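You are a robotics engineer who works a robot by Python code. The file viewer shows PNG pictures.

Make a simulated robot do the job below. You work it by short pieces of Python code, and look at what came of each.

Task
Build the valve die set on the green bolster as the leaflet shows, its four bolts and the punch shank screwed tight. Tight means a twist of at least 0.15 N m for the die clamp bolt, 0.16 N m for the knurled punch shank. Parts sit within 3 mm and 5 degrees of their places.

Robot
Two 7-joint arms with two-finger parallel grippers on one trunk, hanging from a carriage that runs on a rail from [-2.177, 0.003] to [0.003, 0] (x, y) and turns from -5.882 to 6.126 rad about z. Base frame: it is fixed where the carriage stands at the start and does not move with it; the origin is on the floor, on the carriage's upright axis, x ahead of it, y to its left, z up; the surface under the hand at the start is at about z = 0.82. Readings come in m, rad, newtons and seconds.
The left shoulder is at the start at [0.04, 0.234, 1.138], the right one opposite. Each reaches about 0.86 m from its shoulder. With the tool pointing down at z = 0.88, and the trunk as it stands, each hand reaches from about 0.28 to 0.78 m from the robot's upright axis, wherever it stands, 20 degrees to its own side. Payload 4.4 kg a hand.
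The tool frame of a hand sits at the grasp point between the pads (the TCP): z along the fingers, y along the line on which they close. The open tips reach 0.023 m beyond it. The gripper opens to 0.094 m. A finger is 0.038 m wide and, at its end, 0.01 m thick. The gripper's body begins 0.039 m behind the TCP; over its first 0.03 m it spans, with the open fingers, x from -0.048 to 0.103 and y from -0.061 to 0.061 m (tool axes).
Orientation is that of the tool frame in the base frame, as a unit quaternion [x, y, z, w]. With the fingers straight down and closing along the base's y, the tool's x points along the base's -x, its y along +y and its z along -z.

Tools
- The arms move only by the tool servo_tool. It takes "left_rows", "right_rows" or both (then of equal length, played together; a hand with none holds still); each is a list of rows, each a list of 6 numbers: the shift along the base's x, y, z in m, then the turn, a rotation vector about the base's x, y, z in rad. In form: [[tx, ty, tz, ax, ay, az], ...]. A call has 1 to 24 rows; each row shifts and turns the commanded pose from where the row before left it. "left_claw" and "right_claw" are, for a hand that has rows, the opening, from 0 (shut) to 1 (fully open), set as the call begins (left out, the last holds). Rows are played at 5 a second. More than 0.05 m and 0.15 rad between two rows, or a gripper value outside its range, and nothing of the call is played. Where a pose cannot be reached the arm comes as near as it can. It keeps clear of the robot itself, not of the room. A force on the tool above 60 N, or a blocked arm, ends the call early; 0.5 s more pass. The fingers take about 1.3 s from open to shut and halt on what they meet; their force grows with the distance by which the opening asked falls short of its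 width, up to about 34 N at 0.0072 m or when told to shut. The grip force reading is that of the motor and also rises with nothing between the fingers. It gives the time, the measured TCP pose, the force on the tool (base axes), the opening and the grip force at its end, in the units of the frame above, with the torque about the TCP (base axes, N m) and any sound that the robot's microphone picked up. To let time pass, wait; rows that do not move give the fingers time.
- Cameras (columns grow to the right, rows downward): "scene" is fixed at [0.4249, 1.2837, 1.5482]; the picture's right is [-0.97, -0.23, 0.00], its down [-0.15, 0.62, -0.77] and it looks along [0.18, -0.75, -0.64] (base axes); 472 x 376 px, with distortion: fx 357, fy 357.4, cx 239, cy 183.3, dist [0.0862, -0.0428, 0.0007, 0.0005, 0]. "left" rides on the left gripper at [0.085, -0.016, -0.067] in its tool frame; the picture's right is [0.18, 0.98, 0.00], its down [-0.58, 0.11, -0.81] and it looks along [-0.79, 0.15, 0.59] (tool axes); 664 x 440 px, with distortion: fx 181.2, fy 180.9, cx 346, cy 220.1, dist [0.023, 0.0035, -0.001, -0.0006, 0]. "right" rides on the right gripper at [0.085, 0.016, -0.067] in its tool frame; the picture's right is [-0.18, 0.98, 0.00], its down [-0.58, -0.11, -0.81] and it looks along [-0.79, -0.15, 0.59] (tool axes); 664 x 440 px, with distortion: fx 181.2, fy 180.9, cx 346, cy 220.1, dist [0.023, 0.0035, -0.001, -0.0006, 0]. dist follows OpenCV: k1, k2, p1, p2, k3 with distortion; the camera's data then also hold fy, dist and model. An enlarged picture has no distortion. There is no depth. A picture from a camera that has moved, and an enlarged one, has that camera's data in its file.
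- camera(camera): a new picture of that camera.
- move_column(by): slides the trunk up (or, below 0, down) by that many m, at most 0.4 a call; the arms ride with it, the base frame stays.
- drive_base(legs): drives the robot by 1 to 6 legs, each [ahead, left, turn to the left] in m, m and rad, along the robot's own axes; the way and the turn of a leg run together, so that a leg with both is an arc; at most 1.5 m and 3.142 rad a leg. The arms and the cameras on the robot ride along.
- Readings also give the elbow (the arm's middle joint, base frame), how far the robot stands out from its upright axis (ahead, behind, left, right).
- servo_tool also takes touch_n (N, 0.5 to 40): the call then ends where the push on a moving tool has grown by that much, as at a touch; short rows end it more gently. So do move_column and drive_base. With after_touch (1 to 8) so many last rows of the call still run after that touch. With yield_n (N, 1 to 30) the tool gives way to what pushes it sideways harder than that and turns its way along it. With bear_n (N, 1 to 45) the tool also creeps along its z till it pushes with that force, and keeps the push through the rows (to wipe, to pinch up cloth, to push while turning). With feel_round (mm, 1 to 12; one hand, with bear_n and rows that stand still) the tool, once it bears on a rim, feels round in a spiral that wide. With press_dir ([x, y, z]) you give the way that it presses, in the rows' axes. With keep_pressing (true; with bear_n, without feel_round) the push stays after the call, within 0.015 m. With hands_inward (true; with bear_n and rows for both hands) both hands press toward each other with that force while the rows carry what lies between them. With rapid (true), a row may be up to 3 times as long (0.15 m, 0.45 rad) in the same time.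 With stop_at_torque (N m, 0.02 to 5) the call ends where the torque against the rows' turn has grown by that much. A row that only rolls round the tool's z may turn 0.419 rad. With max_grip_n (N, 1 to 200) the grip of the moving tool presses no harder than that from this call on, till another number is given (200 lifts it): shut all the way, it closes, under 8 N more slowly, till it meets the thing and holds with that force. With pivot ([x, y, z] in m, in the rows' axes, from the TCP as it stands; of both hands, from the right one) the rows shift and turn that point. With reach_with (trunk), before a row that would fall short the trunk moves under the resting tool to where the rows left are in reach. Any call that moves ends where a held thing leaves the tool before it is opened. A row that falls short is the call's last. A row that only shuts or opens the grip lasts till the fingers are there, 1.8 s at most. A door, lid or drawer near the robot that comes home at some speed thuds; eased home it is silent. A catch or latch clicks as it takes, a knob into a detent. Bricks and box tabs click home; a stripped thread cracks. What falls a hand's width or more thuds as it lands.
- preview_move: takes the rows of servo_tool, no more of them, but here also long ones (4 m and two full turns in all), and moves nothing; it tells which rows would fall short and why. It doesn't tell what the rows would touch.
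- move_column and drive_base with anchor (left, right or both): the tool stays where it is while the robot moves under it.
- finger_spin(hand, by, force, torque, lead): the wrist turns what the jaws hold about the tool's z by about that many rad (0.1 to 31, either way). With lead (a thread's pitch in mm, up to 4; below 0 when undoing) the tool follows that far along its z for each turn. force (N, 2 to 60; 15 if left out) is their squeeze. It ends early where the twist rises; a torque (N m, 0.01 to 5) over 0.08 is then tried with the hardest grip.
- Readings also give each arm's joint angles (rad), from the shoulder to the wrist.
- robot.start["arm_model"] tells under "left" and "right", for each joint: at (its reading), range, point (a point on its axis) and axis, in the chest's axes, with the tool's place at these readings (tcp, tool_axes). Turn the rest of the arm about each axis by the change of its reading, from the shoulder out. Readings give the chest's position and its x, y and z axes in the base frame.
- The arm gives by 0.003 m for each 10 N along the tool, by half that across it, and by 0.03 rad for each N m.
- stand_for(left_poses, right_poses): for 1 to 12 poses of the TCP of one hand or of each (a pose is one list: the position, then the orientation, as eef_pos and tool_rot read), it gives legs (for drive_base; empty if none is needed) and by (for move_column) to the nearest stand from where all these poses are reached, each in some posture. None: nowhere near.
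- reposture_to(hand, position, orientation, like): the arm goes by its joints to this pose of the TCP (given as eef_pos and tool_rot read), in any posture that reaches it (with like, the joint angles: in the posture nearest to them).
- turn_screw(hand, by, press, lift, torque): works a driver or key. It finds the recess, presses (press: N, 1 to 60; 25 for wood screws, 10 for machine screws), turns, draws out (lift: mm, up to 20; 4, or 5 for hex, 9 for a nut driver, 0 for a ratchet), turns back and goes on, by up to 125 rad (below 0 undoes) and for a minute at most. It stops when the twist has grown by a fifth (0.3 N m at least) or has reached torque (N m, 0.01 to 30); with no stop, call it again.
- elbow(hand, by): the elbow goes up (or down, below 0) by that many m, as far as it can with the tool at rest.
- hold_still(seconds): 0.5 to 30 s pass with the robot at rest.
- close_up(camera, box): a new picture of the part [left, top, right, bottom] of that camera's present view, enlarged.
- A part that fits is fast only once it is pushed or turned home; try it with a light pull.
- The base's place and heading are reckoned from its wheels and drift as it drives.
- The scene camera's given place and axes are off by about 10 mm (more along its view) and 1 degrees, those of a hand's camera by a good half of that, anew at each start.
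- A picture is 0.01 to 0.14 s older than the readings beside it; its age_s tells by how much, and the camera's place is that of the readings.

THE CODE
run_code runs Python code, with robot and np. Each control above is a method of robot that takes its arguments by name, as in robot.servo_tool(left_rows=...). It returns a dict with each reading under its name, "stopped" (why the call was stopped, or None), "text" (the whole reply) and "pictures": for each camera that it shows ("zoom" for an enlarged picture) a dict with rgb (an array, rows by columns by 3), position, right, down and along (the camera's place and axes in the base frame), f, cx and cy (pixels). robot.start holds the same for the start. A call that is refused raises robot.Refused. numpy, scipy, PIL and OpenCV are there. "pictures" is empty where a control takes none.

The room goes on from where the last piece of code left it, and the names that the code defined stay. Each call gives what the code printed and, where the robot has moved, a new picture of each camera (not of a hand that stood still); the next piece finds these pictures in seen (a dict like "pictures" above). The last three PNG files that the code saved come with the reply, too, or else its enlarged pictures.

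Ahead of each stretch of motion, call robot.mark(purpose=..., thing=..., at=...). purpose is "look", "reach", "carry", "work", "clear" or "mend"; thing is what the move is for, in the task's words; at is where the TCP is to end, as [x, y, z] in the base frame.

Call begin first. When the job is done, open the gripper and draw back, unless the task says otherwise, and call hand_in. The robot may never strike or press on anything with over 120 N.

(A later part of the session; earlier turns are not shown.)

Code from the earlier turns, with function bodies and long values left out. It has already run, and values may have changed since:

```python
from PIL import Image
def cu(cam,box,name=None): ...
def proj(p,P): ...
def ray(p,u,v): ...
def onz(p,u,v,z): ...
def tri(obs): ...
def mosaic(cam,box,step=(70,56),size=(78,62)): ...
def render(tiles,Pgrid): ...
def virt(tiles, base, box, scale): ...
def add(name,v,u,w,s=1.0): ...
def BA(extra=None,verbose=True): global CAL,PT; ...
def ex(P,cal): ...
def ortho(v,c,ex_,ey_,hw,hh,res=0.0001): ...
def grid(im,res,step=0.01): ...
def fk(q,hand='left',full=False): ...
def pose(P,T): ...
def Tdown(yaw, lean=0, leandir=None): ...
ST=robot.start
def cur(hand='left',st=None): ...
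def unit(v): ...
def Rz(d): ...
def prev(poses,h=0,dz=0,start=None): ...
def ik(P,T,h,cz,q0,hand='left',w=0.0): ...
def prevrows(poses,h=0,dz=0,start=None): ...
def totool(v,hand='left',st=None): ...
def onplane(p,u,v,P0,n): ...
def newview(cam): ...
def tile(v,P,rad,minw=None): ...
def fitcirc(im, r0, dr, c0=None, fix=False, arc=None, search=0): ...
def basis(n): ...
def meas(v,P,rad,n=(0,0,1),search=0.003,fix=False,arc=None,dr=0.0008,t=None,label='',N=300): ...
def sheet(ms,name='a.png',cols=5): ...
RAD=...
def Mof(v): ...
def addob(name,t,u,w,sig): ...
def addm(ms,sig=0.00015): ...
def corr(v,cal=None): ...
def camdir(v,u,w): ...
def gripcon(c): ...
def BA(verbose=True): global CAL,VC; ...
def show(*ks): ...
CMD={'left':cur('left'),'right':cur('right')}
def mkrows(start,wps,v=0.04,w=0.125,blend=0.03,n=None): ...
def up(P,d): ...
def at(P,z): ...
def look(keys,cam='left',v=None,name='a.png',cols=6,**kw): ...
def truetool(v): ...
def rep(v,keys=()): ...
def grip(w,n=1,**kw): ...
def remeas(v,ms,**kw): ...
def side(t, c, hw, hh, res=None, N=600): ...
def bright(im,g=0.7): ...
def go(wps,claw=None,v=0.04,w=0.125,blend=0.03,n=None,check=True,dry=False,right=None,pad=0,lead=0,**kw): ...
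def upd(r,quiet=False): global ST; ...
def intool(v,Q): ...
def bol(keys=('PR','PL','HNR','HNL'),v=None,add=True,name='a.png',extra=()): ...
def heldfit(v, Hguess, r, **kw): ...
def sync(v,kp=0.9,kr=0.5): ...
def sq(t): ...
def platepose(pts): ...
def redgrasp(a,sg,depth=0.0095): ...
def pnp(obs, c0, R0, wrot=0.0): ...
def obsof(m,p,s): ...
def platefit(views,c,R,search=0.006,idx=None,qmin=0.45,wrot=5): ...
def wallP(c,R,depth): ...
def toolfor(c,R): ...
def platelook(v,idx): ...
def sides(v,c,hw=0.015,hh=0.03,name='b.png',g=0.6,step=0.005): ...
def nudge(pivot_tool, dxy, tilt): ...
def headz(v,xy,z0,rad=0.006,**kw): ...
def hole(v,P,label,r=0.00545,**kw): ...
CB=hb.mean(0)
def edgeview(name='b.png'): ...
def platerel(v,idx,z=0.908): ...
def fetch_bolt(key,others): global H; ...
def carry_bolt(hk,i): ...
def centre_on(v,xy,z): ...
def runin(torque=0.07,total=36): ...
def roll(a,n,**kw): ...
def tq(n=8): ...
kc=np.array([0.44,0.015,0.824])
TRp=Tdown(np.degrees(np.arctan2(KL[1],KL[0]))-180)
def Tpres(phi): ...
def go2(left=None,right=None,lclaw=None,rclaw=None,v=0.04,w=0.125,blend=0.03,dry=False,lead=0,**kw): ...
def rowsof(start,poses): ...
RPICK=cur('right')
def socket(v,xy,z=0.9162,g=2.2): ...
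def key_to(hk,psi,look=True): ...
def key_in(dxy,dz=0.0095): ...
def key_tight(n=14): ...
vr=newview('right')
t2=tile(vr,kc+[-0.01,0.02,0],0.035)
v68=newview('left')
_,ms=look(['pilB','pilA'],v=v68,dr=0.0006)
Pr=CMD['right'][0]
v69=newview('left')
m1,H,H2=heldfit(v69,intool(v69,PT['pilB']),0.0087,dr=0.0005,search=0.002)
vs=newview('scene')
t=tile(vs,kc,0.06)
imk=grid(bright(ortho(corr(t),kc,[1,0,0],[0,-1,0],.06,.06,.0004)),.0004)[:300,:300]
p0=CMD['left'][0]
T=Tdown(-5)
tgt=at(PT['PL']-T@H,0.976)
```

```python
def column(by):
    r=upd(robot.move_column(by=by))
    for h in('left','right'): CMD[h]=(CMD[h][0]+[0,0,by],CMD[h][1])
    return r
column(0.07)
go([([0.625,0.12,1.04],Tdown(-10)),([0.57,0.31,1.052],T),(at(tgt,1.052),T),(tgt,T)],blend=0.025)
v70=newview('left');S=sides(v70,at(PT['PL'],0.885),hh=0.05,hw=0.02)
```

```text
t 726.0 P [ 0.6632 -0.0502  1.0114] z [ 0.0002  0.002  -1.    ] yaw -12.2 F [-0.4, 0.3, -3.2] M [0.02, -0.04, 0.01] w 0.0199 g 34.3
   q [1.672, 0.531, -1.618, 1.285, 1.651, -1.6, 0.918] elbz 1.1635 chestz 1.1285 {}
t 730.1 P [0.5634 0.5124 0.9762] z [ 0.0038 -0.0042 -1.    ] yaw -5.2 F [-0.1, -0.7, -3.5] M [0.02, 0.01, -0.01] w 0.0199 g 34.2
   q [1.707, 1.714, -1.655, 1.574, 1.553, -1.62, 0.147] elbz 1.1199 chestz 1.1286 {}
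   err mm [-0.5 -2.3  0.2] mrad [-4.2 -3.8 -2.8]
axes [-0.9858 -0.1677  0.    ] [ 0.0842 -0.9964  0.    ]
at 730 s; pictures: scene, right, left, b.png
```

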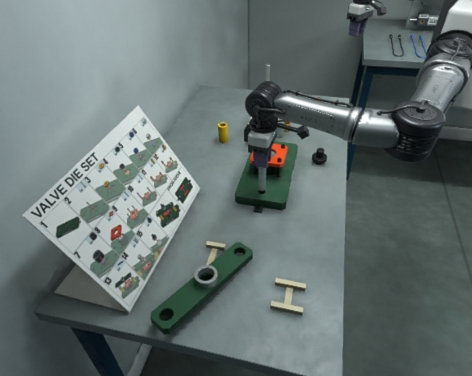

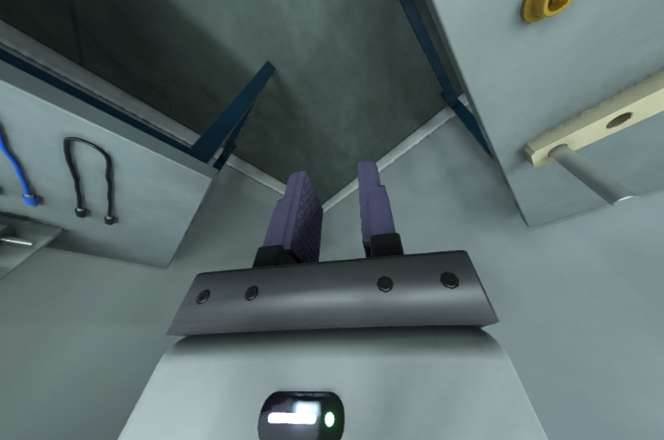

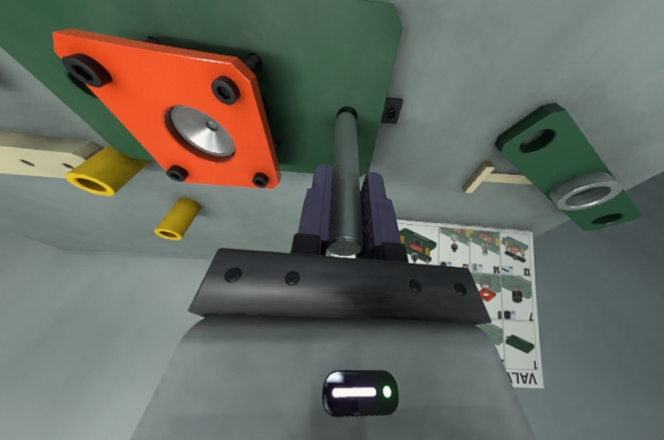

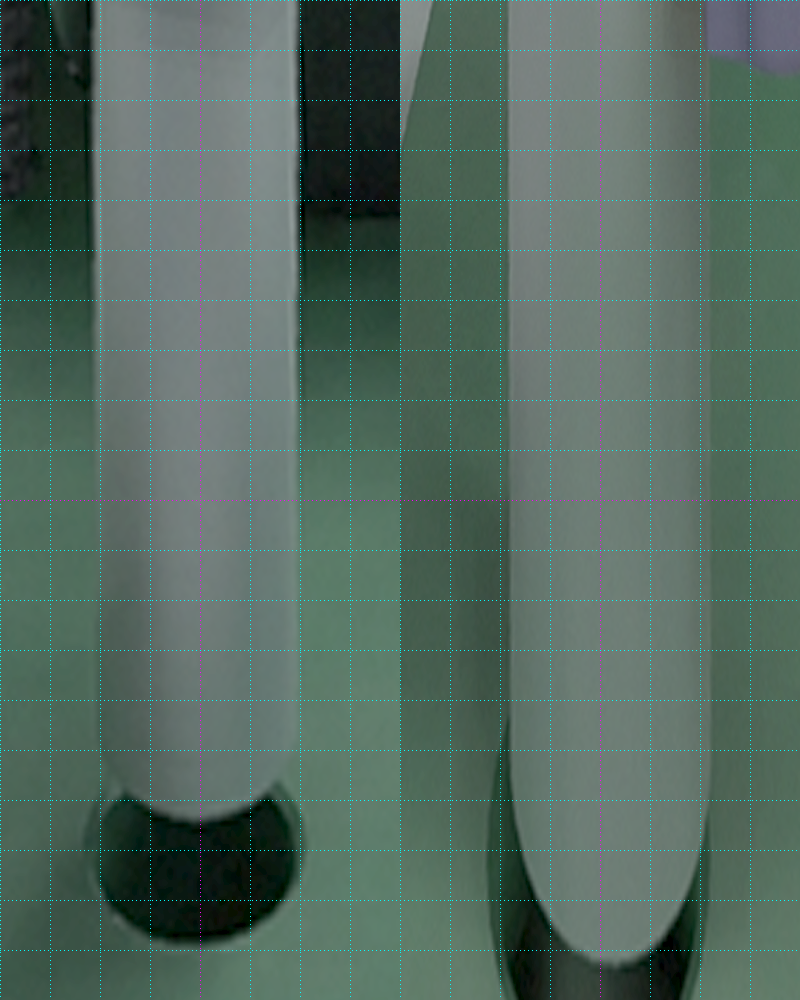

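```python
Pn,Tn=nudge([0,0,0.117],[0.0001,0.0009],[0,0,0])
r=go([(up(Pn,-0.005),Tn),(up(Pn,-0.043),Tn)],v=0.005,blend=0.001,touch_n=15)
v71=newview('left');S=sides(v71,at(PT['PL'],0.87),hh=0.035,hw=0.02)
```

```text
t 732.7 P [0.5657 0.5152 0.9433] z [ 0.0038 -0.0042 -1.    ] yaw -5.2 F [1.2, -0.7, -2.7] M [-0.06, -0.15, 0.0] w 0.0199 g 33.8
   q [1.649, 1.716, -1.7, 1.573, 1.562, -1.515, 0.143] elbz 1.1203 chestz 1.1278 {'stopped in row 11 (left hand)': "the force on the tool changed by as much as was asked; the commanded pose now lies on the row's line, as far along as the tool got"}
STOPPED stopped in row 11 (left hand): the force on the tool changed by as much as was asked; the commanded pose now lies on the row's line, as far along as the tool got
axes [-0.9858 -0.1677  0.    ] [ 0.0746 -0.9972  0.    ]
at 733 s; pictures: scene, left, b.png
```

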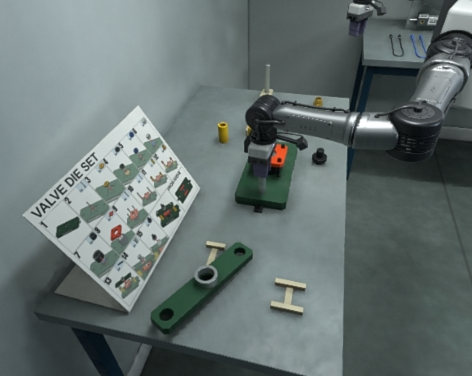

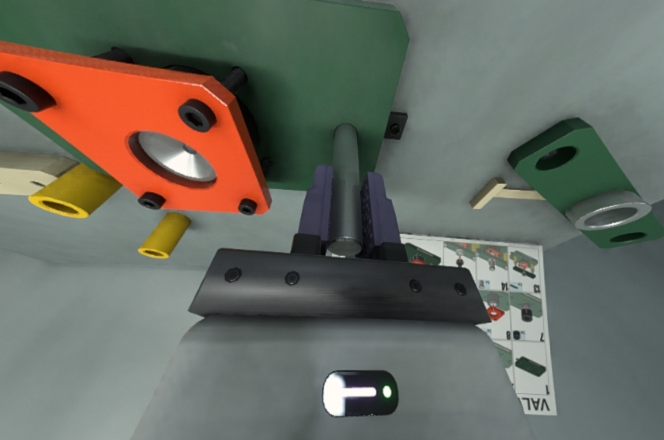

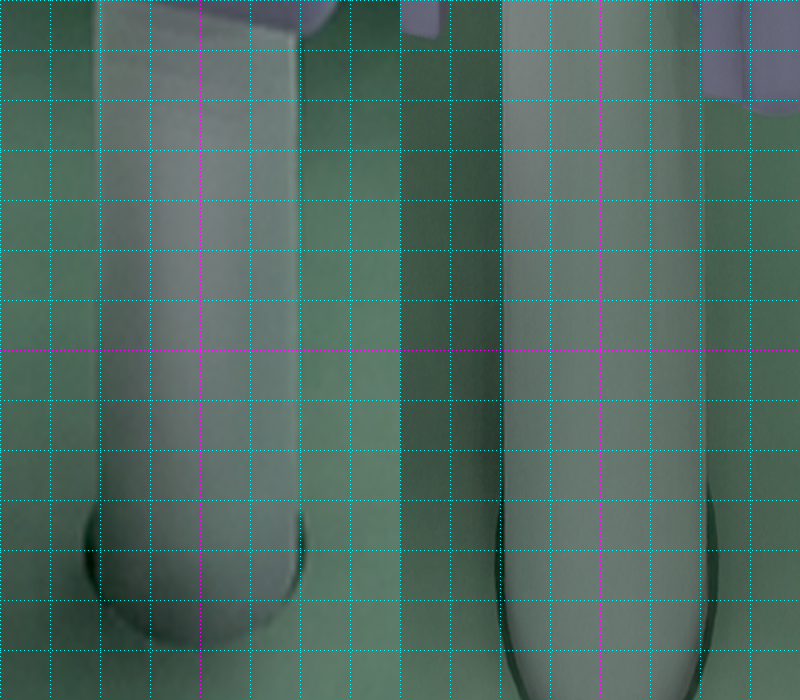

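```python
robot.mark(purpose='reach',thing='guide pillar',at=at(PT['pilA'],0.942).tolist())
P,T=cur();CMD['left']=(P,T)
go([(at(P,1.015),Tdown(-5)),(at(PT['pilA'],1.018)+[-0.003,0.025,0],Tdown(-12)),(at(PT['pilA'],0.997),Tdown(-12))],claw=0.036,lead=2,blend=0.018)
RAD.update(pilA=0.0088);v72,ms=look(['pilA'],dr=0.0006);addm(ms);BA(False);rep(v72,['pilA']);sync(v72,kp=0.7,kr=0.5)
assert ms[0]['q']>0.4
go([(at(PT['pilA'],0.942),Tdown(-12))],v=0.02)
grip(0)
v73=newview('left');m1,H,H2=heldfit(v73,intool(v73,PT['pilA']),0.0089,dr=0.0005,search=0.002)
robot.mark(purpose='carry',thing='guide pillar',at=at(PT['PR'],0.943).tolist())
p0=CMD['left'][0];T=Tdown(-5);tgt=at(PT['PR']-T@H,0.975)
go([(at(p0,1.01),Tdown(-12)),([0.60,0.12,1.02],Tdown(-8)),(at(tgt,1.015)+[0.003,-0.015,0],T),(tgt,T)],blend=0.025)
v74=newview('left');S=sides(v74,at(PT['PR'],0.875),hh=0.045,hw=0.02)
```

```text
t 738.0 P [ 0.6621 -0.1079  0.9981] z [-0.0034  0.0064 -1.    ] yaw -11.7 F [0.2, 0.4, 0.0] M [0.03, 0.0, 0.01] w 0.0357 g 0.0
   q [1.628, 0.377, -1.593, 1.134, 1.623, -1.602, 0.932] elbz 1.1537 chestz 1.1303 {}
   err mm [-1.7  3.   1.1] mrad [6.4 3.4 5.1]
pilA [-1.  -0.6]; 
cal [ 1.6502 -0.2233 -3.1583  5.4976 -7.609   0.1365] g [ 0.0706  1.4581 -0.1946] rms 0.47 bad [('PR', 1, 2.7)]
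true-cmd mm [-2.1  1.9  0.8] mrad [6.9 6.3 5.6]
pilA [ 0.6637 -0.1112  0.9643] in tool [-2.7 -1.9 33.5]
t 739.3 P [ 0.6638 -0.1094  0.942 ] z [ 0.0042  0.0016 -1.    ] yaw -11.7 F [-0.2, 0.2, -0.1] M [-0.03, 0.0, -0.02] w 0.0357 g 0.1
   q [1.545, 0.375, -1.604, 1.134, 1.562, -1.52, 0.932] elbz 1.1205 chestz 1.1303 {}
   err mm [0.1 1.8 0. ] mrad [ 1.6 -4.2  5.1]
t 740.3 P [ 0.6637 -0.1094  0.9421] z [ 0.006  -0.0006 -1.    ] yaw -11.7 F [0.3, -0.4, 0.5] M [0.02, -0.01, -0.02] w 0.0197 g 34.5
   q [1.545, 0.375, -1.602, 1.134, 1.562, -1.52, 0.932] elbz 1.1208 chestz 1.1303 {'left_mean force': [-0.22, 0.23, 0.1]}
held in tool [  0.     0.09 -22.64] r 8.84 q 0.86 by size [ -0.64   0.2  -22.3 ]
t 743.5 P [0.5635 0.2847 0.9754] z [ 0.0041  0.0018 -1.    ] yaw -4.9 F [1.0, -0.7, -3.4] M [0.01, 0.02, 0.0] w 0.0197 g 34.6
   q [1.6, 1.442, -1.578, 1.946, 1.58, -1.59, 0.796] elbz 1.1324 chestz 1.1289 {}
   err mm [-0.1  0.1  0.4] mrad [ 1.8 -4.1  1.2]
axes [-0.9916 -0.1296  0.    ] [ 0.0822 -0.9966  0.    ]
at 744 s; pictures: scene, left, a.png, b.png
```

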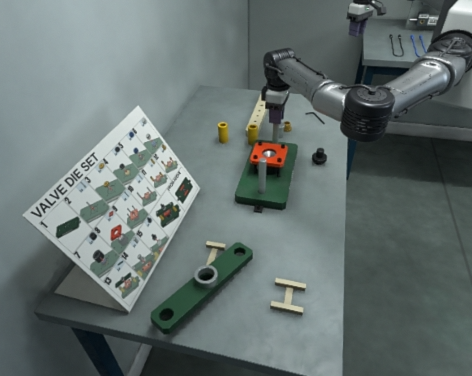

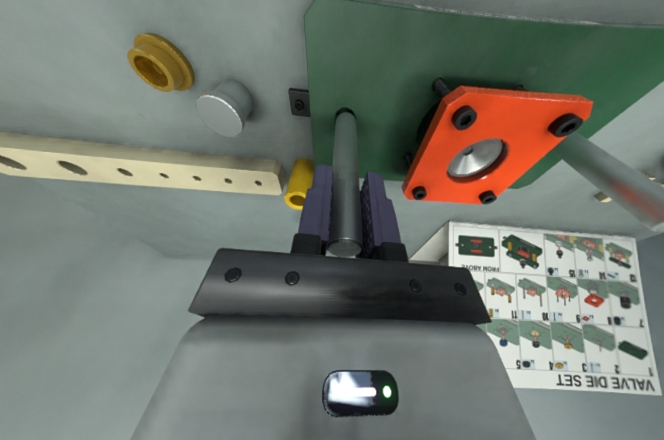

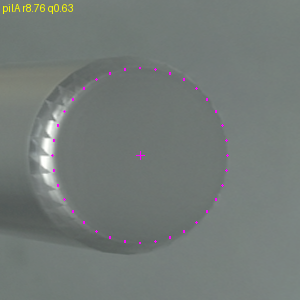

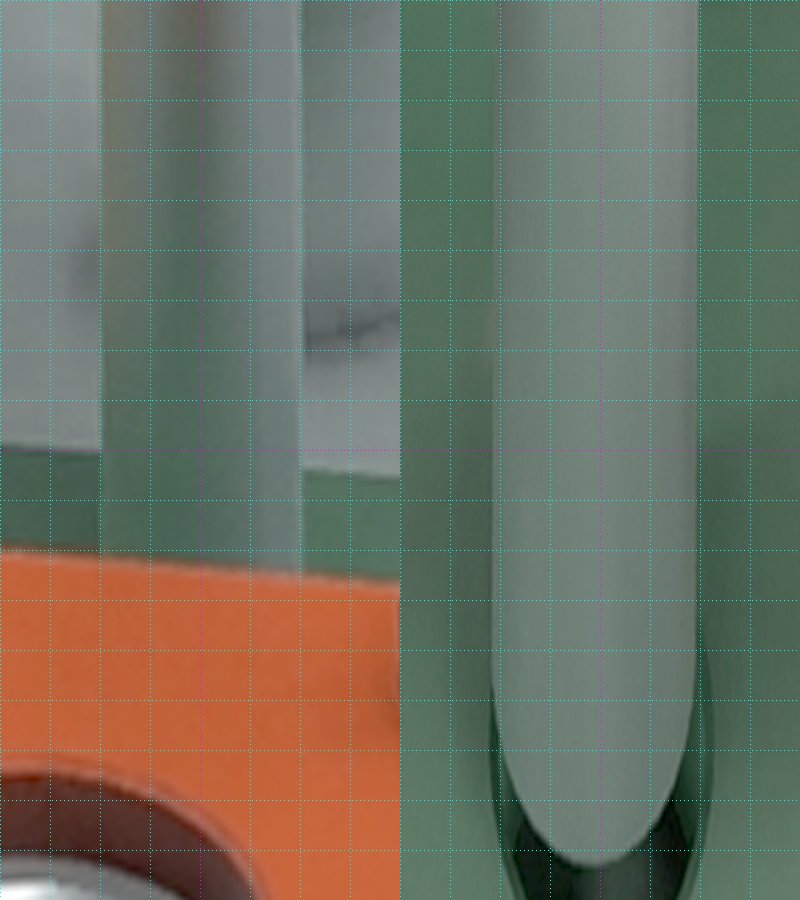

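```python
Pn,Tn=nudge([0,0,0.117],[0.0005,-0.0007],[0,0,0])
r=go([(up(Pn,-0.005),Tn),(up(Pn,-0.040),Tn)],v=0.005,blend=0.001,touch_n=15)
assert cur()[0][2]<0.9455
robot.mark(purpose='reach',thing='yellow sleeve',at=at(PT['sl1'],0.898).tolist())
P,T=cur();CMD['left']=(P,T)
go([(at(P,1.012),Tdown(-5)),(at(PT['sl1'],1.005),Tdown(12)),(at(PT['sl1'],0.925),Tdown(15))],claw=0.05,lead=2,blend=0.018)
RAD.update(sl1=0.017,sl2=0.017);v75,ms=look(['sl1'],dr=0.0006);addm(ms);BA(False);rep(v75,['sl1'])
vs=newview('scene');ims=[]
for k in('PL','PR'):
    t=tile(vs,at(PT[k],0.93),0.04);im,a,res=side(t,at(PT[k],0.93),0.02,0.05,res=0.0002);ims.append(grid(bright(im),res,0.01))
Image.fromarray(np.hstack(ims)).save('b.png')
```

```text
t 746.2 P [0.564  0.2838 0.9431] z [ 0.0021  0.0019 -1.    ] yaw -5.0 F [-0.5, -1.1, -1.5] M [0.0, 0.06, 0.0] w 0.0197 g 34.2
   q [1.534, 1.436, -1.599, 1.941, 1.541, -1.513, 0.796] elbz 1.1261 chestz 1.1287 {'stopped in row 10 (left hand)': "the force on the tool changed by as much as was asked; the commanded pose now lies on the row's line, as far along as the tool got"}
STOPPED stopped in row 10 (left hand): the force on the tool changed by as much as was asked; the commanded pose now lies on the row's line, as far along as the tool got
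t 749.6 P [0.6506 0.233  0.9242] z [-0.004  -0.0005 -1.    ] yaw 15.2 F [-0.6, -0.1, 0.2] M [-0.02, 0.05, 0.03] w 0.0497 g 0.0
   q [1.47, 1.173, -1.559, 1.613, 1.529, -1.492, 1.082] elbz 1.1124 chestz 1.131 {}
   err mm [-0.7 -0.1 -0.8] mrad [-0.5  4.   3. ]
sl1 [-0.4 -1.4]; 
cal [ 1.6555 -0.2137 -3.118   5.6336 -7.6279  0.1265] g [ 0.0516  1.4301 -0.218 ] rms 0.47 bad [('PR', 1, 2.7)]
true-cmd mm [ 0.3  1.2 -1.6] mrad [3.  0.9 1.8]
sl1 [0.6514 0.2329 0.887 ] in tool [ 0.6 -1.4 36.4]
at 750 s; pictures: scene, left, a.png, b.png
```

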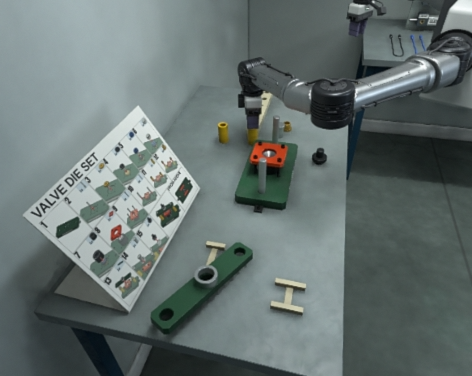

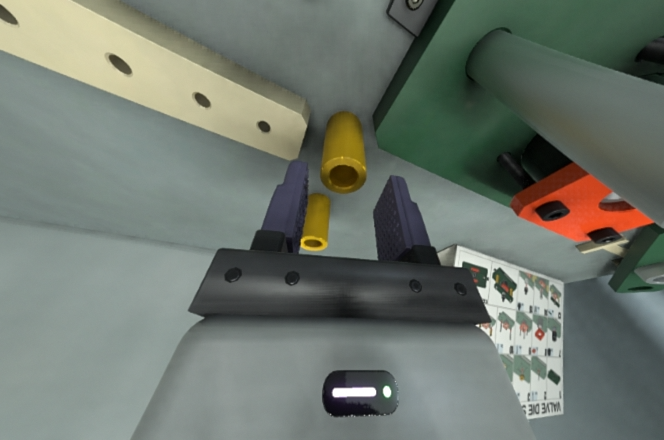

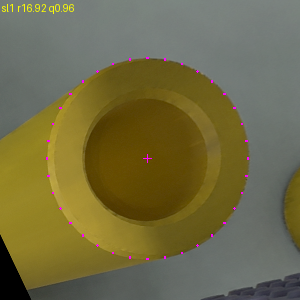

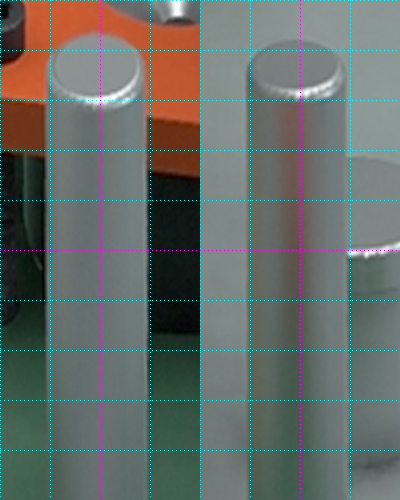

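```python
sync(v75,kp=0.7,kr=0.5)
go([(at(PT['sl1'],0.898),Tdown(15))],v=0.012)
grip(0)
v76=newview('left');m1,H,H2=heldfit(v76,intool(v76,PT['sl1']),0.017,dr=0.0005,search=0.002);H=(H+H2)/2
robot.mark(purpose='carry',thing='yellow sleeve',at=at(PT['PR'],0.932).tolist())
p0=CMD['left'][0];T=Tdown(0);tgt=at(PT['PR']-T@H,1.05)
go([(at(p0,1.05),Tdown(5)),(at(tgt,1.062)+[0.012,-0.007,0],T),(tgt,T)],blend=0.025)
v77=newview('left');S=sides(v77,at(PT['PR'],0.97),hh=0.045,hw=0.022)
```

```text
t 750.8 P [0.6502 0.233  0.8988] z [-0.004  -0.0005 -1.    ] yaw 15.2 F [0.0, -0.1, -0.8] M [0.01, -0.02, 0.0] w 0.0497 g 0.1
   q [1.424, 1.162, -1.567, 1.599, 1.51, -1.445, 1.08] elbz 1.1032 chestz 1.1309 {}
   err mm [-1.2  0.1  0.8] mrad [-0.5  4.   3. ]
t 751.7 P [0.6503 0.233  0.8987] z [ 0.0008 -0.006  -1.    ] yaw 15.1 F [0.5, 0.5, 0.3] M [0.02, 0.02, -0.04] w 0.0335 g 33.9
   q [1.422, 1.166, -1.566, 1.6, 1.511, -1.438, 1.079] elbz 1.1027 chestz 1.1309 {'left_mean force': [-0.43, 0.08, 0.06]}
held in tool [ 0.54  0.02 11.79] r 17.13 q 0.87 by size [ 1.21 -0.1  11.17]
t 754.0 P [0.5635 0.2832 1.05  ] z [-0.004 -0.006 -1.   ] yaw 0.3 F [-0.2, -0.4, -3.3] M [0.02, -0.01, 0.0] w 0.0335 g 34.4
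   q [1.63, 1.417, -1.405, 1.918, 1.665, -1.777, 0.894] elbz 1.1423 chestz 1.1308 {}
   err mm [-1.  -1.5  0. ] mrad [-6.  4.  6.]
axes [-0.9916 -0.1295  0.    ] [ 0.1773 -0.9842  0.    ]
at 754 s; pictures: scene, left, b.png
```

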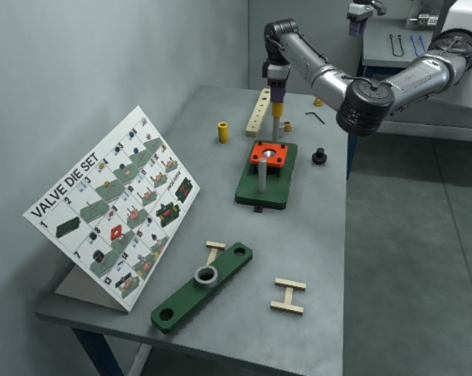

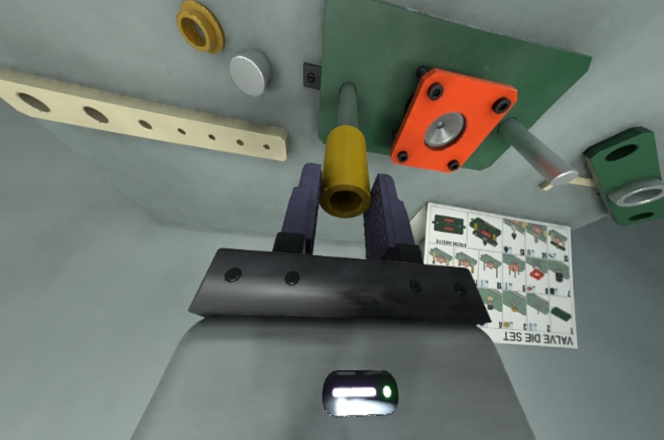

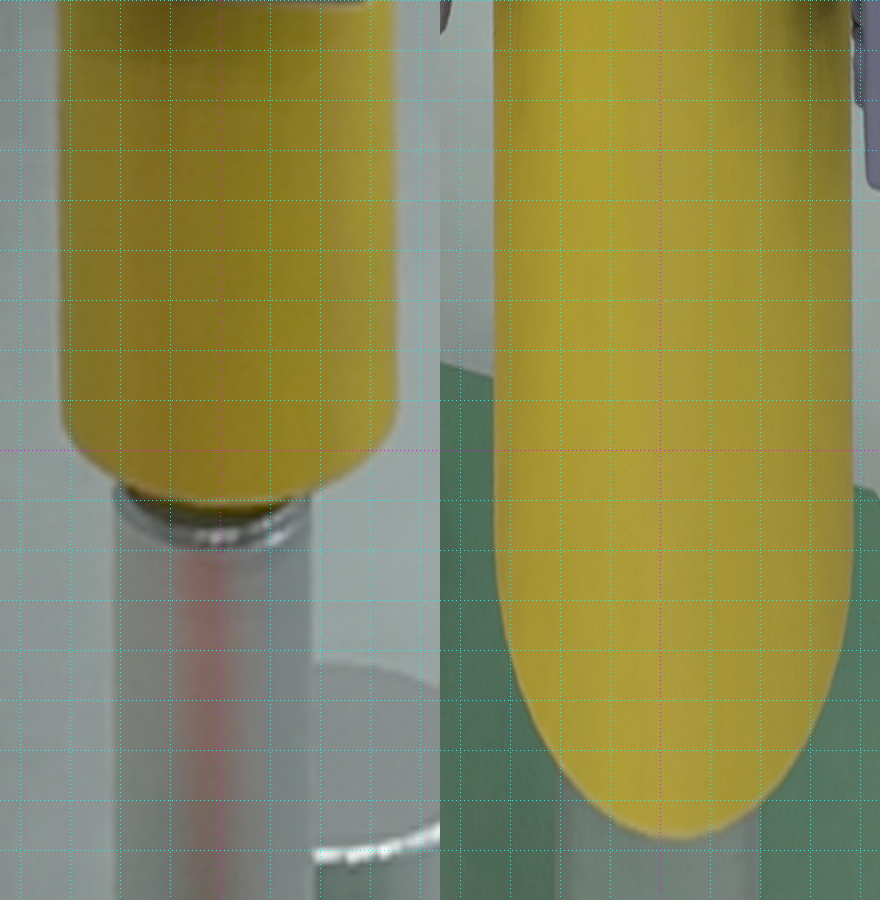

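```python
Pn,Tn=nudge([0,0,0.075],[0.0011,0.0015],[0.001,-0.002,0])
r=go([(up(Pn,-0.005),Tn),(up(Pn,-0.02),Tn)],v=0.005,blend=0.001,touch_n=10)
assert not r['stopped']
r=go([(at(Pn,0.9315),Tn)],v=0.015)
v78=newview('left');t=tile(v78,at(PT['PR'],0.9),0.045);vs=newview('scene');t2=tile(vs,at(PT['PR'],0.92),0.045);sheet([sq(t),sq(t2)])
```

```text
t 755.7 P [0.564  0.285  1.0305] z [ 0.004 -0.004 -1.   ] yaw 0.3 F [1.3, -0.3, -2.9] M [0.0, 0.04, 0.0] w 0.0335 g 33.5
   q [1.593, 1.429, -1.421, 1.927, 1.634, -1.726, 0.885] elbz 1.1385 chestz 1.1308 {}
   err mm [-1.5 -1.1  0.5] mrad [-5. -2.  6.]
t 758.0 P [0.5652 0.2851 0.934 ] z [ 0.   -0.01 -1.  ] yaw 0.2 F [-1.1, -1.4, -2.6] M [-0.14, 0.06, -0.02] w 0.0335 g 34.0
   q [1.41, 1.438, -1.503, 1.932, 1.524, -1.487, 0.876] elbz 1.1206 chestz 1.1308 {}
   err mm [-0.3 -1.   2.5] mrad [-11.   2.   4.]
at 758 s; pictures: scene, left, a.png
```

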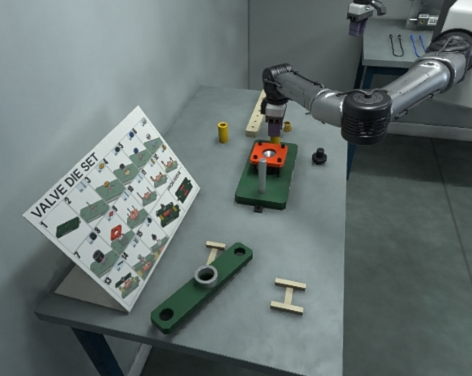

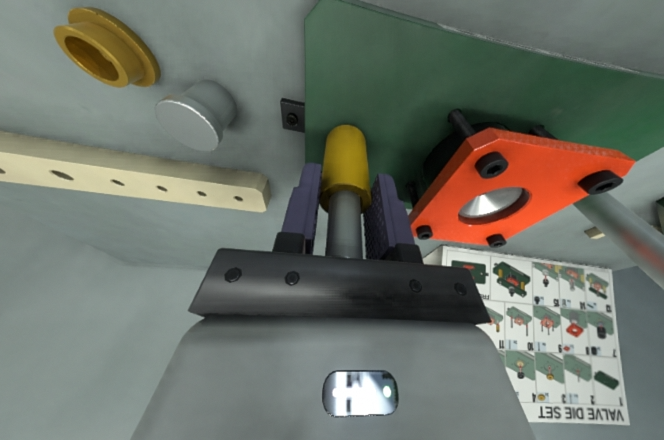

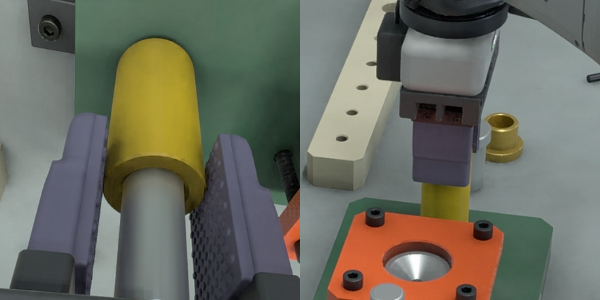

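```python
robot.mark(purpose='reach',thing='yellow sleeve',at=at(PT['sl2'],0.898).tolist())
P,T=cur();CMD['left']=(P,T)
go([(at(P,1.012),Tdown(0)),(at(PT['sl2'],0.99)+[-0.01,0,0],Tdown(5)),(at(PT['sl2'],0.925),Tdown(5))],claw=0.05,lead=2,blend=0.018)
v79,ms=look(['sl2'],dr=0.0006);addm(ms);BA(False);rep(v79,['sl2']);assert ms[0]['q']>0.5
sync(v79,kp=0.7,kr=0.5)
go([(at(PT['sl2'],0.898),Tdown(5))],v=0.012)
grip(0)
v80=newview('left');m1,H,H2=heldfit(v80,intool(v80,PT['sl2']),0.017,dr=0.0005,search=0.002);H=(H+H2)/2
robot.mark(purpose='carry',thing='yellow sleeve',at=at(PT['PL'],0.932).tolist())
p0=CMD['left'][0];T=Tdown(0);tgt=at(PT['PL']-T@H,1.048)
go([(at(p0,0.97),Tdown(5)),([0.68,0.37,1.05],T),(at(tgt,1.062)+[0.01,-0.012,0],T),(tgt,T)],blend=0.025)
v81=newview('left');S=sides(v81,at(PT['PL'],0.965),hh=0.045,hw=0.022)
```

```text
t 761.4 P [0.7562 0.2425 0.9221] z [-0.0005  0.012  -0.9999] yaw 4.8 F [1.0, 0.4, 0.9] M [-0.01, -0.01, 0.03] w 0.051 g 0.0
   q [1.417, 0.923, -1.436, 1.061, 1.475, -1.543, 0.593] elbz 1.0984 chestz 1.1312 {}
   err mm [-0.8  0.5 -2.9] mrad [12.   0.5 -3.2]
sl2 [-0.1 -0.8]; 
cal [ 1.6675 -0.2151 -3.1061  5.7242 -7.7203  0.1894] g [ 0.0494  1.4214 -0.2027] rms 0.47 bad [('PR', 1, 2.7)]
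true-cmd mm [-0.6  0.3 -2. ] mrad [11.8  1.9 -4.9]
sl2 [0.757  0.2419 0.8868] in tool [-0.6 -1.  36.2]
t 762.7 P [0.7575 0.2414 0.8963] z [ 0.0058  0.0042 -1.    ] yaw 4.8 F [1.1, 0.0, 0.4] M [0.01, -0.01, -0.01] w 0.051 g 0.0
   q [1.372, 0.913, -1.431, 1.042, 1.471, -1.494, 0.585] elbz 1.087 chestz 1.1312 {}
   err mm [ 0.5 -0.5 -1.7] mrad [ 4.3 -5.8 -3.2]
t 763.8 P [0.7575 0.2415 0.8962] z [ 0.0058  0.0042 -1.    ] yaw 4.8 F [0.3, 0.4, -0.1] M [-0.01, 0.02, -0.02] w 0.0336 g 33.9
   q [1.372, 0.913, -1.431, 1.042, 1.471, -1.494, 0.585] elbz 1.0867 chestz 1.1312 {'left_mean force': [0.03, 0.14, 0.02]}
held in tool [ 1.2  -0.02  9.69] r 16.98 q 0.89 by size [ 1.1  -0.01  9.78]
t 767.0 P [0.5651 0.5148 1.0476] z [ 0.004  0.002 -1.   ] yaw -0.1 F [-0.4, 0.5, -2.8] M [0.02, -0.01, 0.03] w 0.0336 g 33.9
   q [1.567, 1.689, -1.342, 1.546, 1.562, -1.792, 0.23] elbz 1.1373 chestz 1.1295 {}
   err mm [ 0.2 -0.1 -0.4] mrad [ 2. -4. -2.]
axes [-0.9859 -0.1675  0.    ] [ 0.1578 -0.9875  0.    ]
at 767 s; pictures: scene, left, a.png, b.png
```

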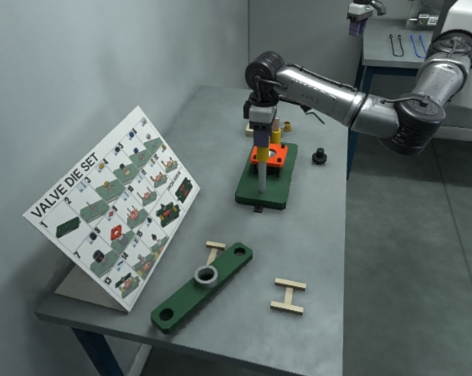

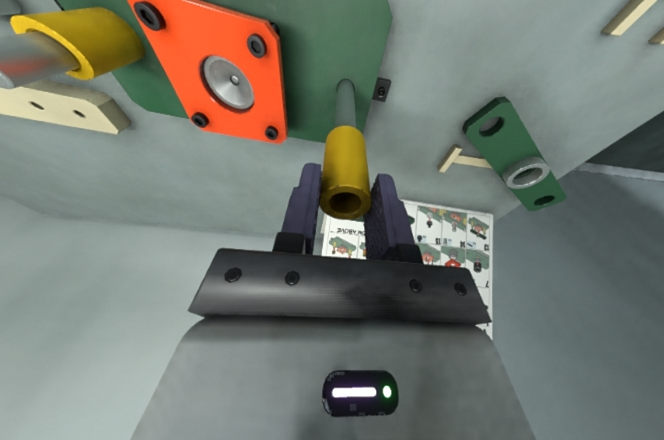

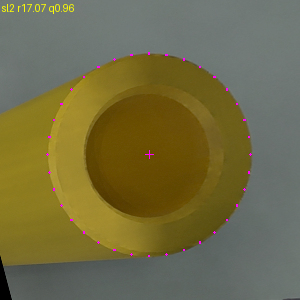

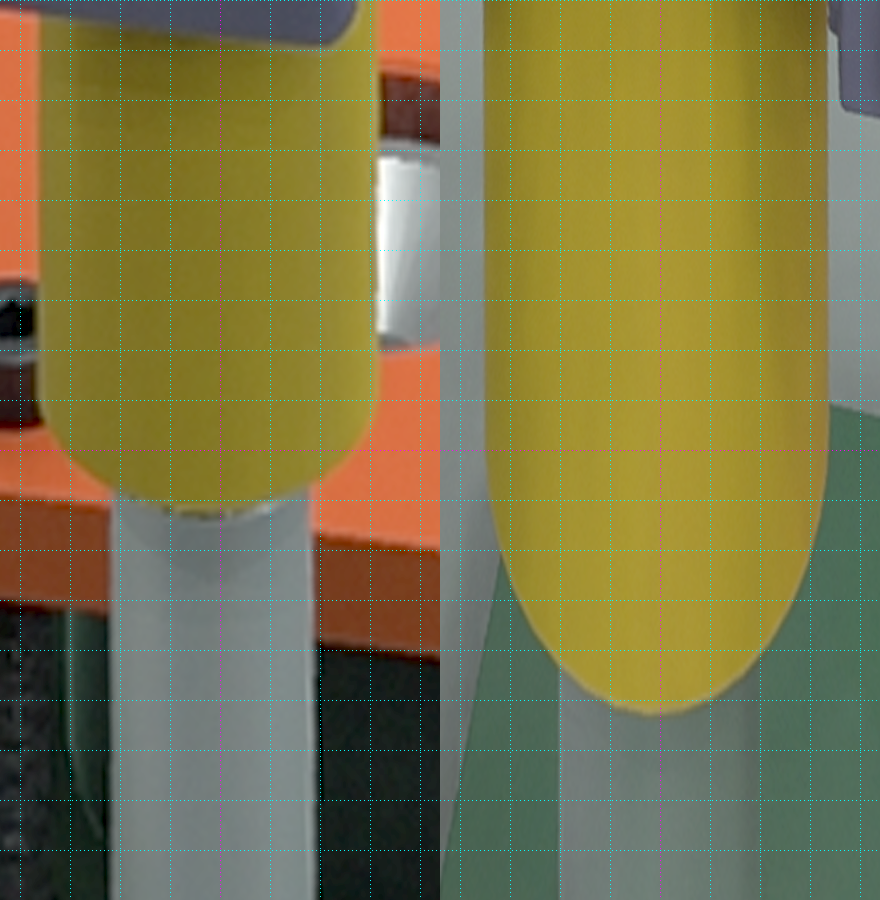

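```python
Pn,Tn=nudge([0,0,0.075],[-0.0002,-0.0002],[0,0,0])
r=go([(up(Pn,-0.018),Tn)],v=0.005,touch_n=10)
assert not r['stopped']
r=go([(at(Pn,0.931),Tn)],v=0.015)
robot.mark(purpose='reach',thing='brass bush',at=at(PT['bu1'],0.858).tolist())
P,T=cur();CMD['left']=(P,T)
go([(at(P,1.012),Tdown(0)),([0.552,0.19,1.01],Tdown(32)),(at(PT['bu1'],0.96),Tdown(40)),(at(PT['bu1'],0.888),Tdown(40))],claw=0.045,lead=2,blend=0.018)
v82,ms=look(['bu1'],dr=0.0006);addm(ms);BA(False);rep(v82,['bu1','punch'])
vs=newview('scene');t=tile(vs,at(CB,0.9),0.11);Image.fromarray(t['rgb']).save('b.png')
```

```text
t 768.7 P [0.5659 0.5143 1.0299] z [ 0.004  0.002 -1.   ] yaw -0.0 F [0.3, 0.5, -2.7] M [-0.02, 0.01, 0.02] w 0.0336 g 33.3
   q [1.539, 1.698, -1.37, 1.553, 1.569, -1.738, 0.229] elbz 1.1412 chestz 1.1295 {}
   err mm [ 1.2 -0.4 -0.1] mrad [ 2. -4.  0.]
t 771.4 P [0.5646 0.5144 0.9285] z [ 0.002  0.004 -1.   ] yaw -0.1 F [-0.9, 0.4, -2.9] M [0.05, 0.03, -0.04] w 0.0336 g 34.5
   q [1.395, 1.705, -1.531, 1.566, 1.592, -1.435, 0.234] elbz 1.1344 chestz 1.1295 {}
   err mm [-0.1 -0.3 -2.5] mrad [ 4. -2. -2.]
t 776.1 P [0.5472 0.1164 0.8913] z [ 0.0039 -0.005  -1.    ] yaw 40.0 F [-0.5, 0.3, -0.6] M [0.02, 0.01, 0.03] w 0.0446 g 0.1
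   q [1.391, 1.07, -1.574, 1.981, 1.424, -1.452, 1.995] elbz 1.0935 chestz 1.1309 {}
   err mm [ 1.4 -1.2  3.3] mrad [-5.  -3.9 -0.2]
bu1 [-0.5 -0.4]; 
cal [ 1.67   -0.2185 -3.1111  5.7116 -7.7858  0.2211] g [ 0.031   1.4334 -0.1996] rms 0.47 bad [('PR', 1, 2.7)]
true-cmd mm [ 0.1 -0.9  3.2] mrad [-4.6 -1.8 -1.6]
bu1 [0.5457 0.1176 0.8467] in tool [-0.5  1.  44.6]
punch [0.5655 0.1708 0.8697] in tool [-49.7  29.1  21.3]
at 776 s; pictures: scene, left, a.png, b.png
```

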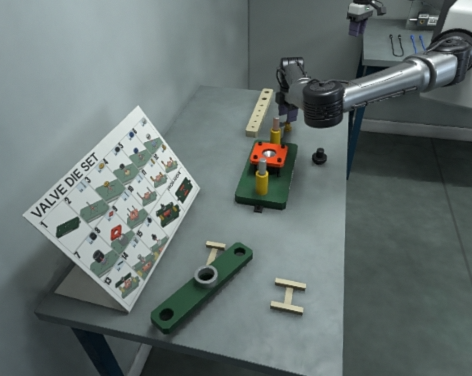

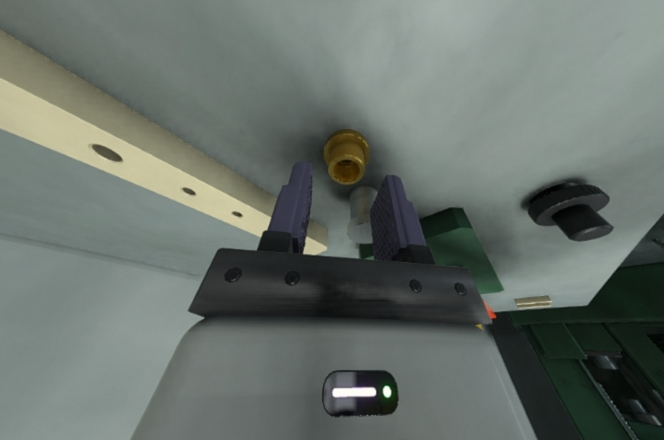

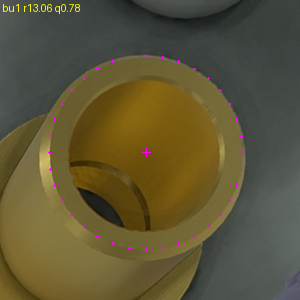

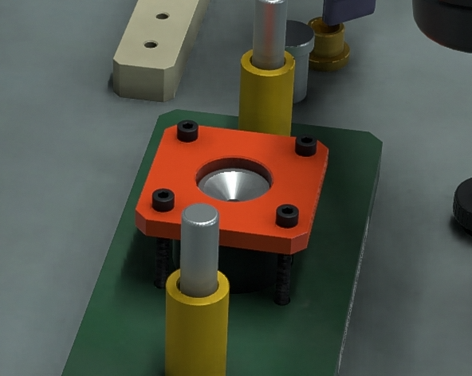

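```python
sync(v82,kp=0.7,kr=0.5)
go([(at(PT['bu1'],0.858),Tdown(40))],v=0.012)
grip(0)
v83=newview('left');m1,H,H2=heldfit(v83,intool(v83,PT['bu1']),0.013,dr=0.0005,search=0.002);H=(H+H2)/2
robot.mark(purpose='carry',thing='brass bush',at=at(PT['PR'],0.954).tolist())
p0=CMD['left'][0];T=Tdown(0);tgt=at(PT['PR']-T@H,1.01)
go([(at(p0,0.95),Tdown(38)),([0.555,0.2,1.022],Tdown(15)),(at(tgt,1.024)+[0,-0.012,0],T),(tgt,T)],blend=0.025)
v84=newview('left');S=sides(v84,at(PT['PR'],0.96),hh=0.04,hw=0.022)
```

```text
t 777.5 P [0.5463 0.12   0.8561] z [ 0.0021 -0.0056 -1.    ] yaw 40.0 F [0.0, -0.1, -0.4] M [0.01, -0.01, -0.01] w 0.0446 g 0.0
   q [1.33, 1.061, -1.593, 1.955, 1.372, -1.395, 1.986] elbz 1.0845 chestz 1.1309 {}
   err mm [ 0.6  2.4 -1.9] mrad [-5.6 -2.1 -0.2]
t 779.1 P [0.5462 0.1199 0.8566] z [ 0.0031  0.0032 -1.    ] yaw 40.0 F [0.6, 0.8, 2.1] M [-0.03, 0.0, -0.01] w 0.0271 g 34.2
   q [1.332, 1.058, -1.595, 1.955, 1.37, -1.403, 1.99] elbz 1.0807 chestz 1.1309 {'left_mean force': [0.16, 0.23, 0.36]}
held in tool [-0.32  0.24 12.3 ] r 13.28 q 0.8 by size [ 1.56 -0.08 10.59]
t 781.9 P [0.5636 0.2864 1.0097] z [-0.002 -0.004 -1.   ] yaw 0.1 F [-0.4, 1.2, -0.2] M [-0.01, 0.01, -0.04] w 0.0271 g 33.7
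   q [1.527, 1.438, -1.412, 1.936, 1.609, -1.681, 0.878] elbz 1.1341 chestz 1.1333 {}
   err mm [-0.6  1.8 -0.3] mrad [-4.  2.  2.]
axes [-0.9916 -0.1294  0.    ] [ 0.1427 -0.9898  0.    ]
at 782 s; pictures: scene, left, b.png
```

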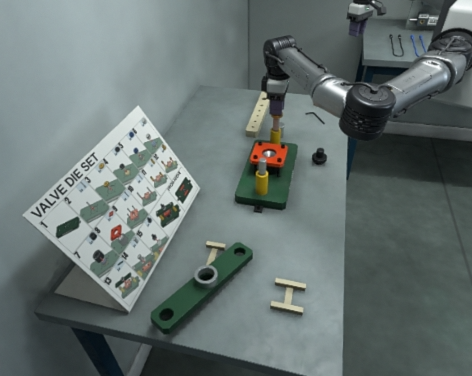

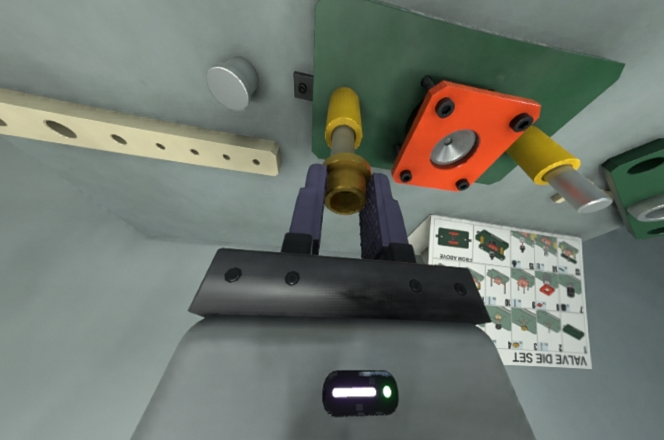

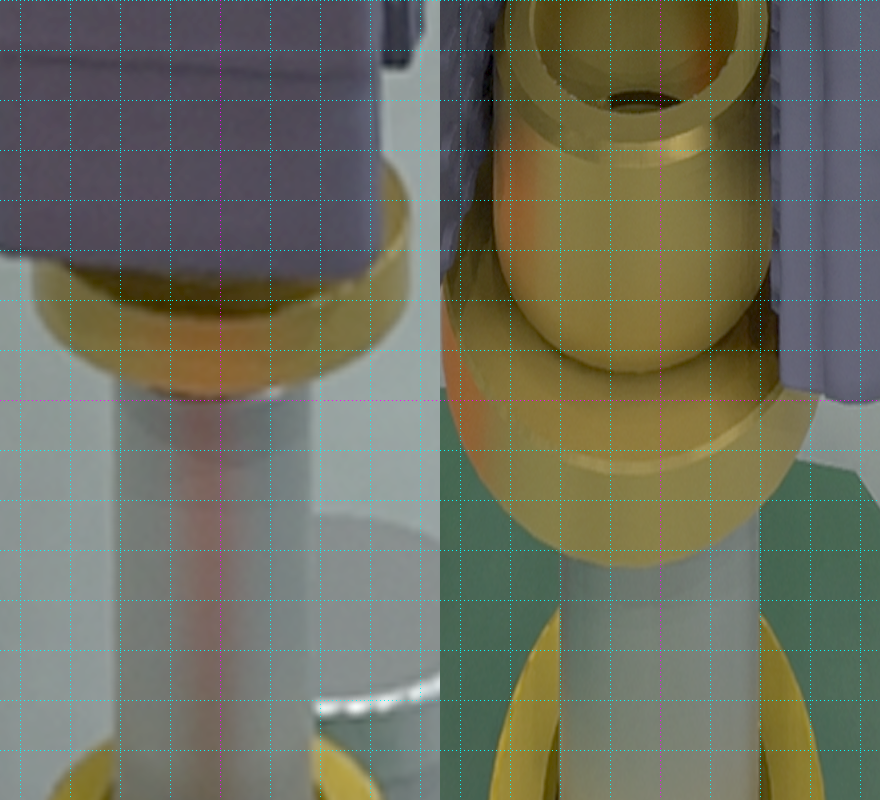

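```python
import inspect
print(cur('left')); print(CMD['left'])
print({k:np.round(v,4) for k,v in PT.items()})
print(RAD)
```

```text
(array([0.5636, 0.2864, 1.0097]), array([[-1.   , -0.002, -0.002],
       [-0.002,  1.   , -0.004],
       [ 0.002, -0.004, -1.   ]]))
(array([0.5642, 0.2846, 1.01  ]), array([[-1.,  0.,  0.],
       [ 0.,  1.,  0.],
       [ 0.,  0., -1.]]))
{'C': array([0.5638, 0.4   , 0.8435]), 'HFL': array([0.5997, 0.4359, 0.8497]), 'HFR': array([0.5998, 0.3638, 0.8497]), 'HNL': array([0.5276, 0.4359, 0.8497]), 'HNR': array([0.5276, 0.3638, 0.8496]), 'PL': array([0.5637, 0.5149, 0.8497]), 'PR': array([0.5636, 0.2846, 0.8497]), 'b1': array([0.6637, 0.0491, 0.8975]), 'b2': array([0.6637, 0.0893, 0.8975]), 'barL': array([0.6826, 0.9405, 0.8611]), 'barR': array([0.5769, 0.736 , 0.8419]), 'bc1': array([0.4889, 0.2601, 0.8497]), 'bc2': array([0.499 , 0.2497, 0.8497]), 'black': array([0.771 , 0.4002, 0.832 ]), 'boss': array([0.6302, 0.8361, 0.8697]), 'bu1': array([0.5457, 0.1176, 0.8467]), 'bu2': array([ 0.4462, -0.0962,  0.8467]), 'conehole': array([0.6908, 0.3567, 0.83  ]), 'gold': array([0.4016, 0.6889, 0.8274]), 'key6': array([0.4363, 0.0169, 0.827 ]), 'pilA': array([ 0.6637, -0.1112,  0.9642]), 'pilB': array([ 0.6638, -0.0507,  0.9643]), 'pin': array([0.6633, 0.0041, 0.8868]), 'punch': array([0.5655, 0.1708, 0.8697]), 'r1': array([0.4683, 0.8226, 0.8522]), 'r2': array([0.4015, 0.8498, 0.8468]), 'r3': array([0.4293, 0.9155, 0.8339]), 'r4': array([0.4962, 0.8883, 0.8393]), 'ring': array([0.4181, 0.589 , 0.8727]), 'shank': array([0.4133, 0.2963, 0.869 ]), 'sl1': array([0.6513, 0.2329, 0.8869]), 'sl2': array([0.757 , 0.2418, 0.8868]), 'blue': array([0.6522, 0.6366, 0.8353]), 'b3': array([0.6635, 0.1295, 0.8976]), 'b4': array([0.6635, 0.1696, 0.8975]), 'cone':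 array([0.6893, 0.3569, 0.8385]), 'r1old': array([0.4679, 0.8219, 0.8525]), 'r2old': array([0.401 , 0.8492, 0.8471]), 'r3old': array([0.4289, 0.915 , 0.8345]), 'r4old': array([0.4958, 0.8876, 0.8396]), 'p0': array([0.5999, 0.3639, 0.908 ]), 'p1': array([0.5279, 0.3639, 0.908 ]), 'p2': array([0.5279, 0.4359, 0.908 ]), 'p3': array([0.5999, 0.4359, 0.908 ]), 'ins': array([0.5647, 0.4   , 0.9002])}
{'C': 0.0073, 'PR': 0.0112, 'PL': 0.0112, 'HNR': 0.0052, 'HFR': 0.0052, 'HNL': 0.0052, 'HFL': 0.0052, 'bu1': 0.013, 'bu2': 0.013, 'punch': 0.0168, 'sl1': 0.017, 'sl2': 0.017, 'b1': 0.006, 'b2': 0.006, 'b3': 0.006, 'b4': 0.006, 'blue': 0.0213, 'pin': 0.0025, 'pilA': 0.0088, 'pilB': 0.0085, 'shank': 0.0101, 'black': 0.0215, 'gold': 0.0212, 'ring': 0.035, 'p0': 0.00545, 'p1': 0.00545, 'p2': 0.00545, 'p3': 0.00545, 'ins': 0.018}
at 782 s; pictures: none, as the robot has not moved
```

```python
robot.mark(purpose='carry',thing='brass bush onto the right pillar',at=[0.5638,0.2846,0.9545])
Pn,Tn=nudge([0,0,0.038],[+0.0008,-0.0019],[0,0,0])
r=go([(up(Pn,-0.002),Tn),(at(Pn,0.951),Tn)],v=0.005,blend=0.001,touch_n=9)
print(r['text'])
```

```text
t 785.3 P [0.567  0.2842 0.9553] z [-0.004 -0.002 -1.   ] yaw 0.1 F [-1.0, 0.3, 1.1] M [-0.01, -0.01, 0.02] w 0.0271 g 34.0
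   q [1.426, 1.435, -1.456, 1.936, 1.545, -1.552, 0.88] elbz 1.1283 chestz 1.1333 {'stopped in row 14 (left hand)': "the force on the tool changed by as much as was asked; the commanded pose now lies on the row's line, as far along as the tool got"}
STOPPED stopped in row 14 (left hand): the force on the tool changed by as much as was asked; the commanded pose now lies on the row's line, as far along as the tool got
clock: 785.3
left_eef_pos: [0.567, 0.2842, 0.9553]
left_tool_rot: [-0.001, 1.0, -0.001, -0.002]
left_contact_force: [-1.0, 0.3, 1.1]
left_wrist_torque: [-0.01, -0.01, 0.02]
left_grip_width: 0.0271
left_grasp_force: 34.0
left_joint angles: [1.426, 1.435, -1.456, 1.936, 1.545, -1.552, 0.88]
left_elbow: [0.334, 0.5137, 1.1283]
right_eef_pos: [0.3382, -0.2892, 1.0596]
right_tool_rot: [0.304, 0.953, 0.002, -0.003]
right_contact_force: [-0.5, 0.3, 0.5]
right_wrist_torque: [0.01, -0.01, 0.0]
right_grip_width: 0.0294
right_grasp_force: 0.0
right_joint angles: [1.635, 0.71, -1.372, 2.103, 1.745, -1.751, 1.656]
right_elbow: [0.1496, -0.5493, 1.1578]
left joints allow a turn about the tool's z of: [3.84, -2.094]
trunk travel left (down, up): [-0.27, 0.5]
robot x, y, heading: [-0.0005, -0.0005, -0.38]
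stands out: [0.474, 0.094, 0.67, 0.527]
chest position: [-0.0011, -0.0, 1.1333]
chest axes: [[0.9298, -0.3682, -0.0001], [0.3682, 0.9298, 0.0], [0.0001, -0.0001, 1.0]]
stopped in row 14 (left hand): the force on the tool changed by as much as was asked; the commanded pose now lies on the row's line, as far along as the tool got
at 785 s; pictures: scene, left
```

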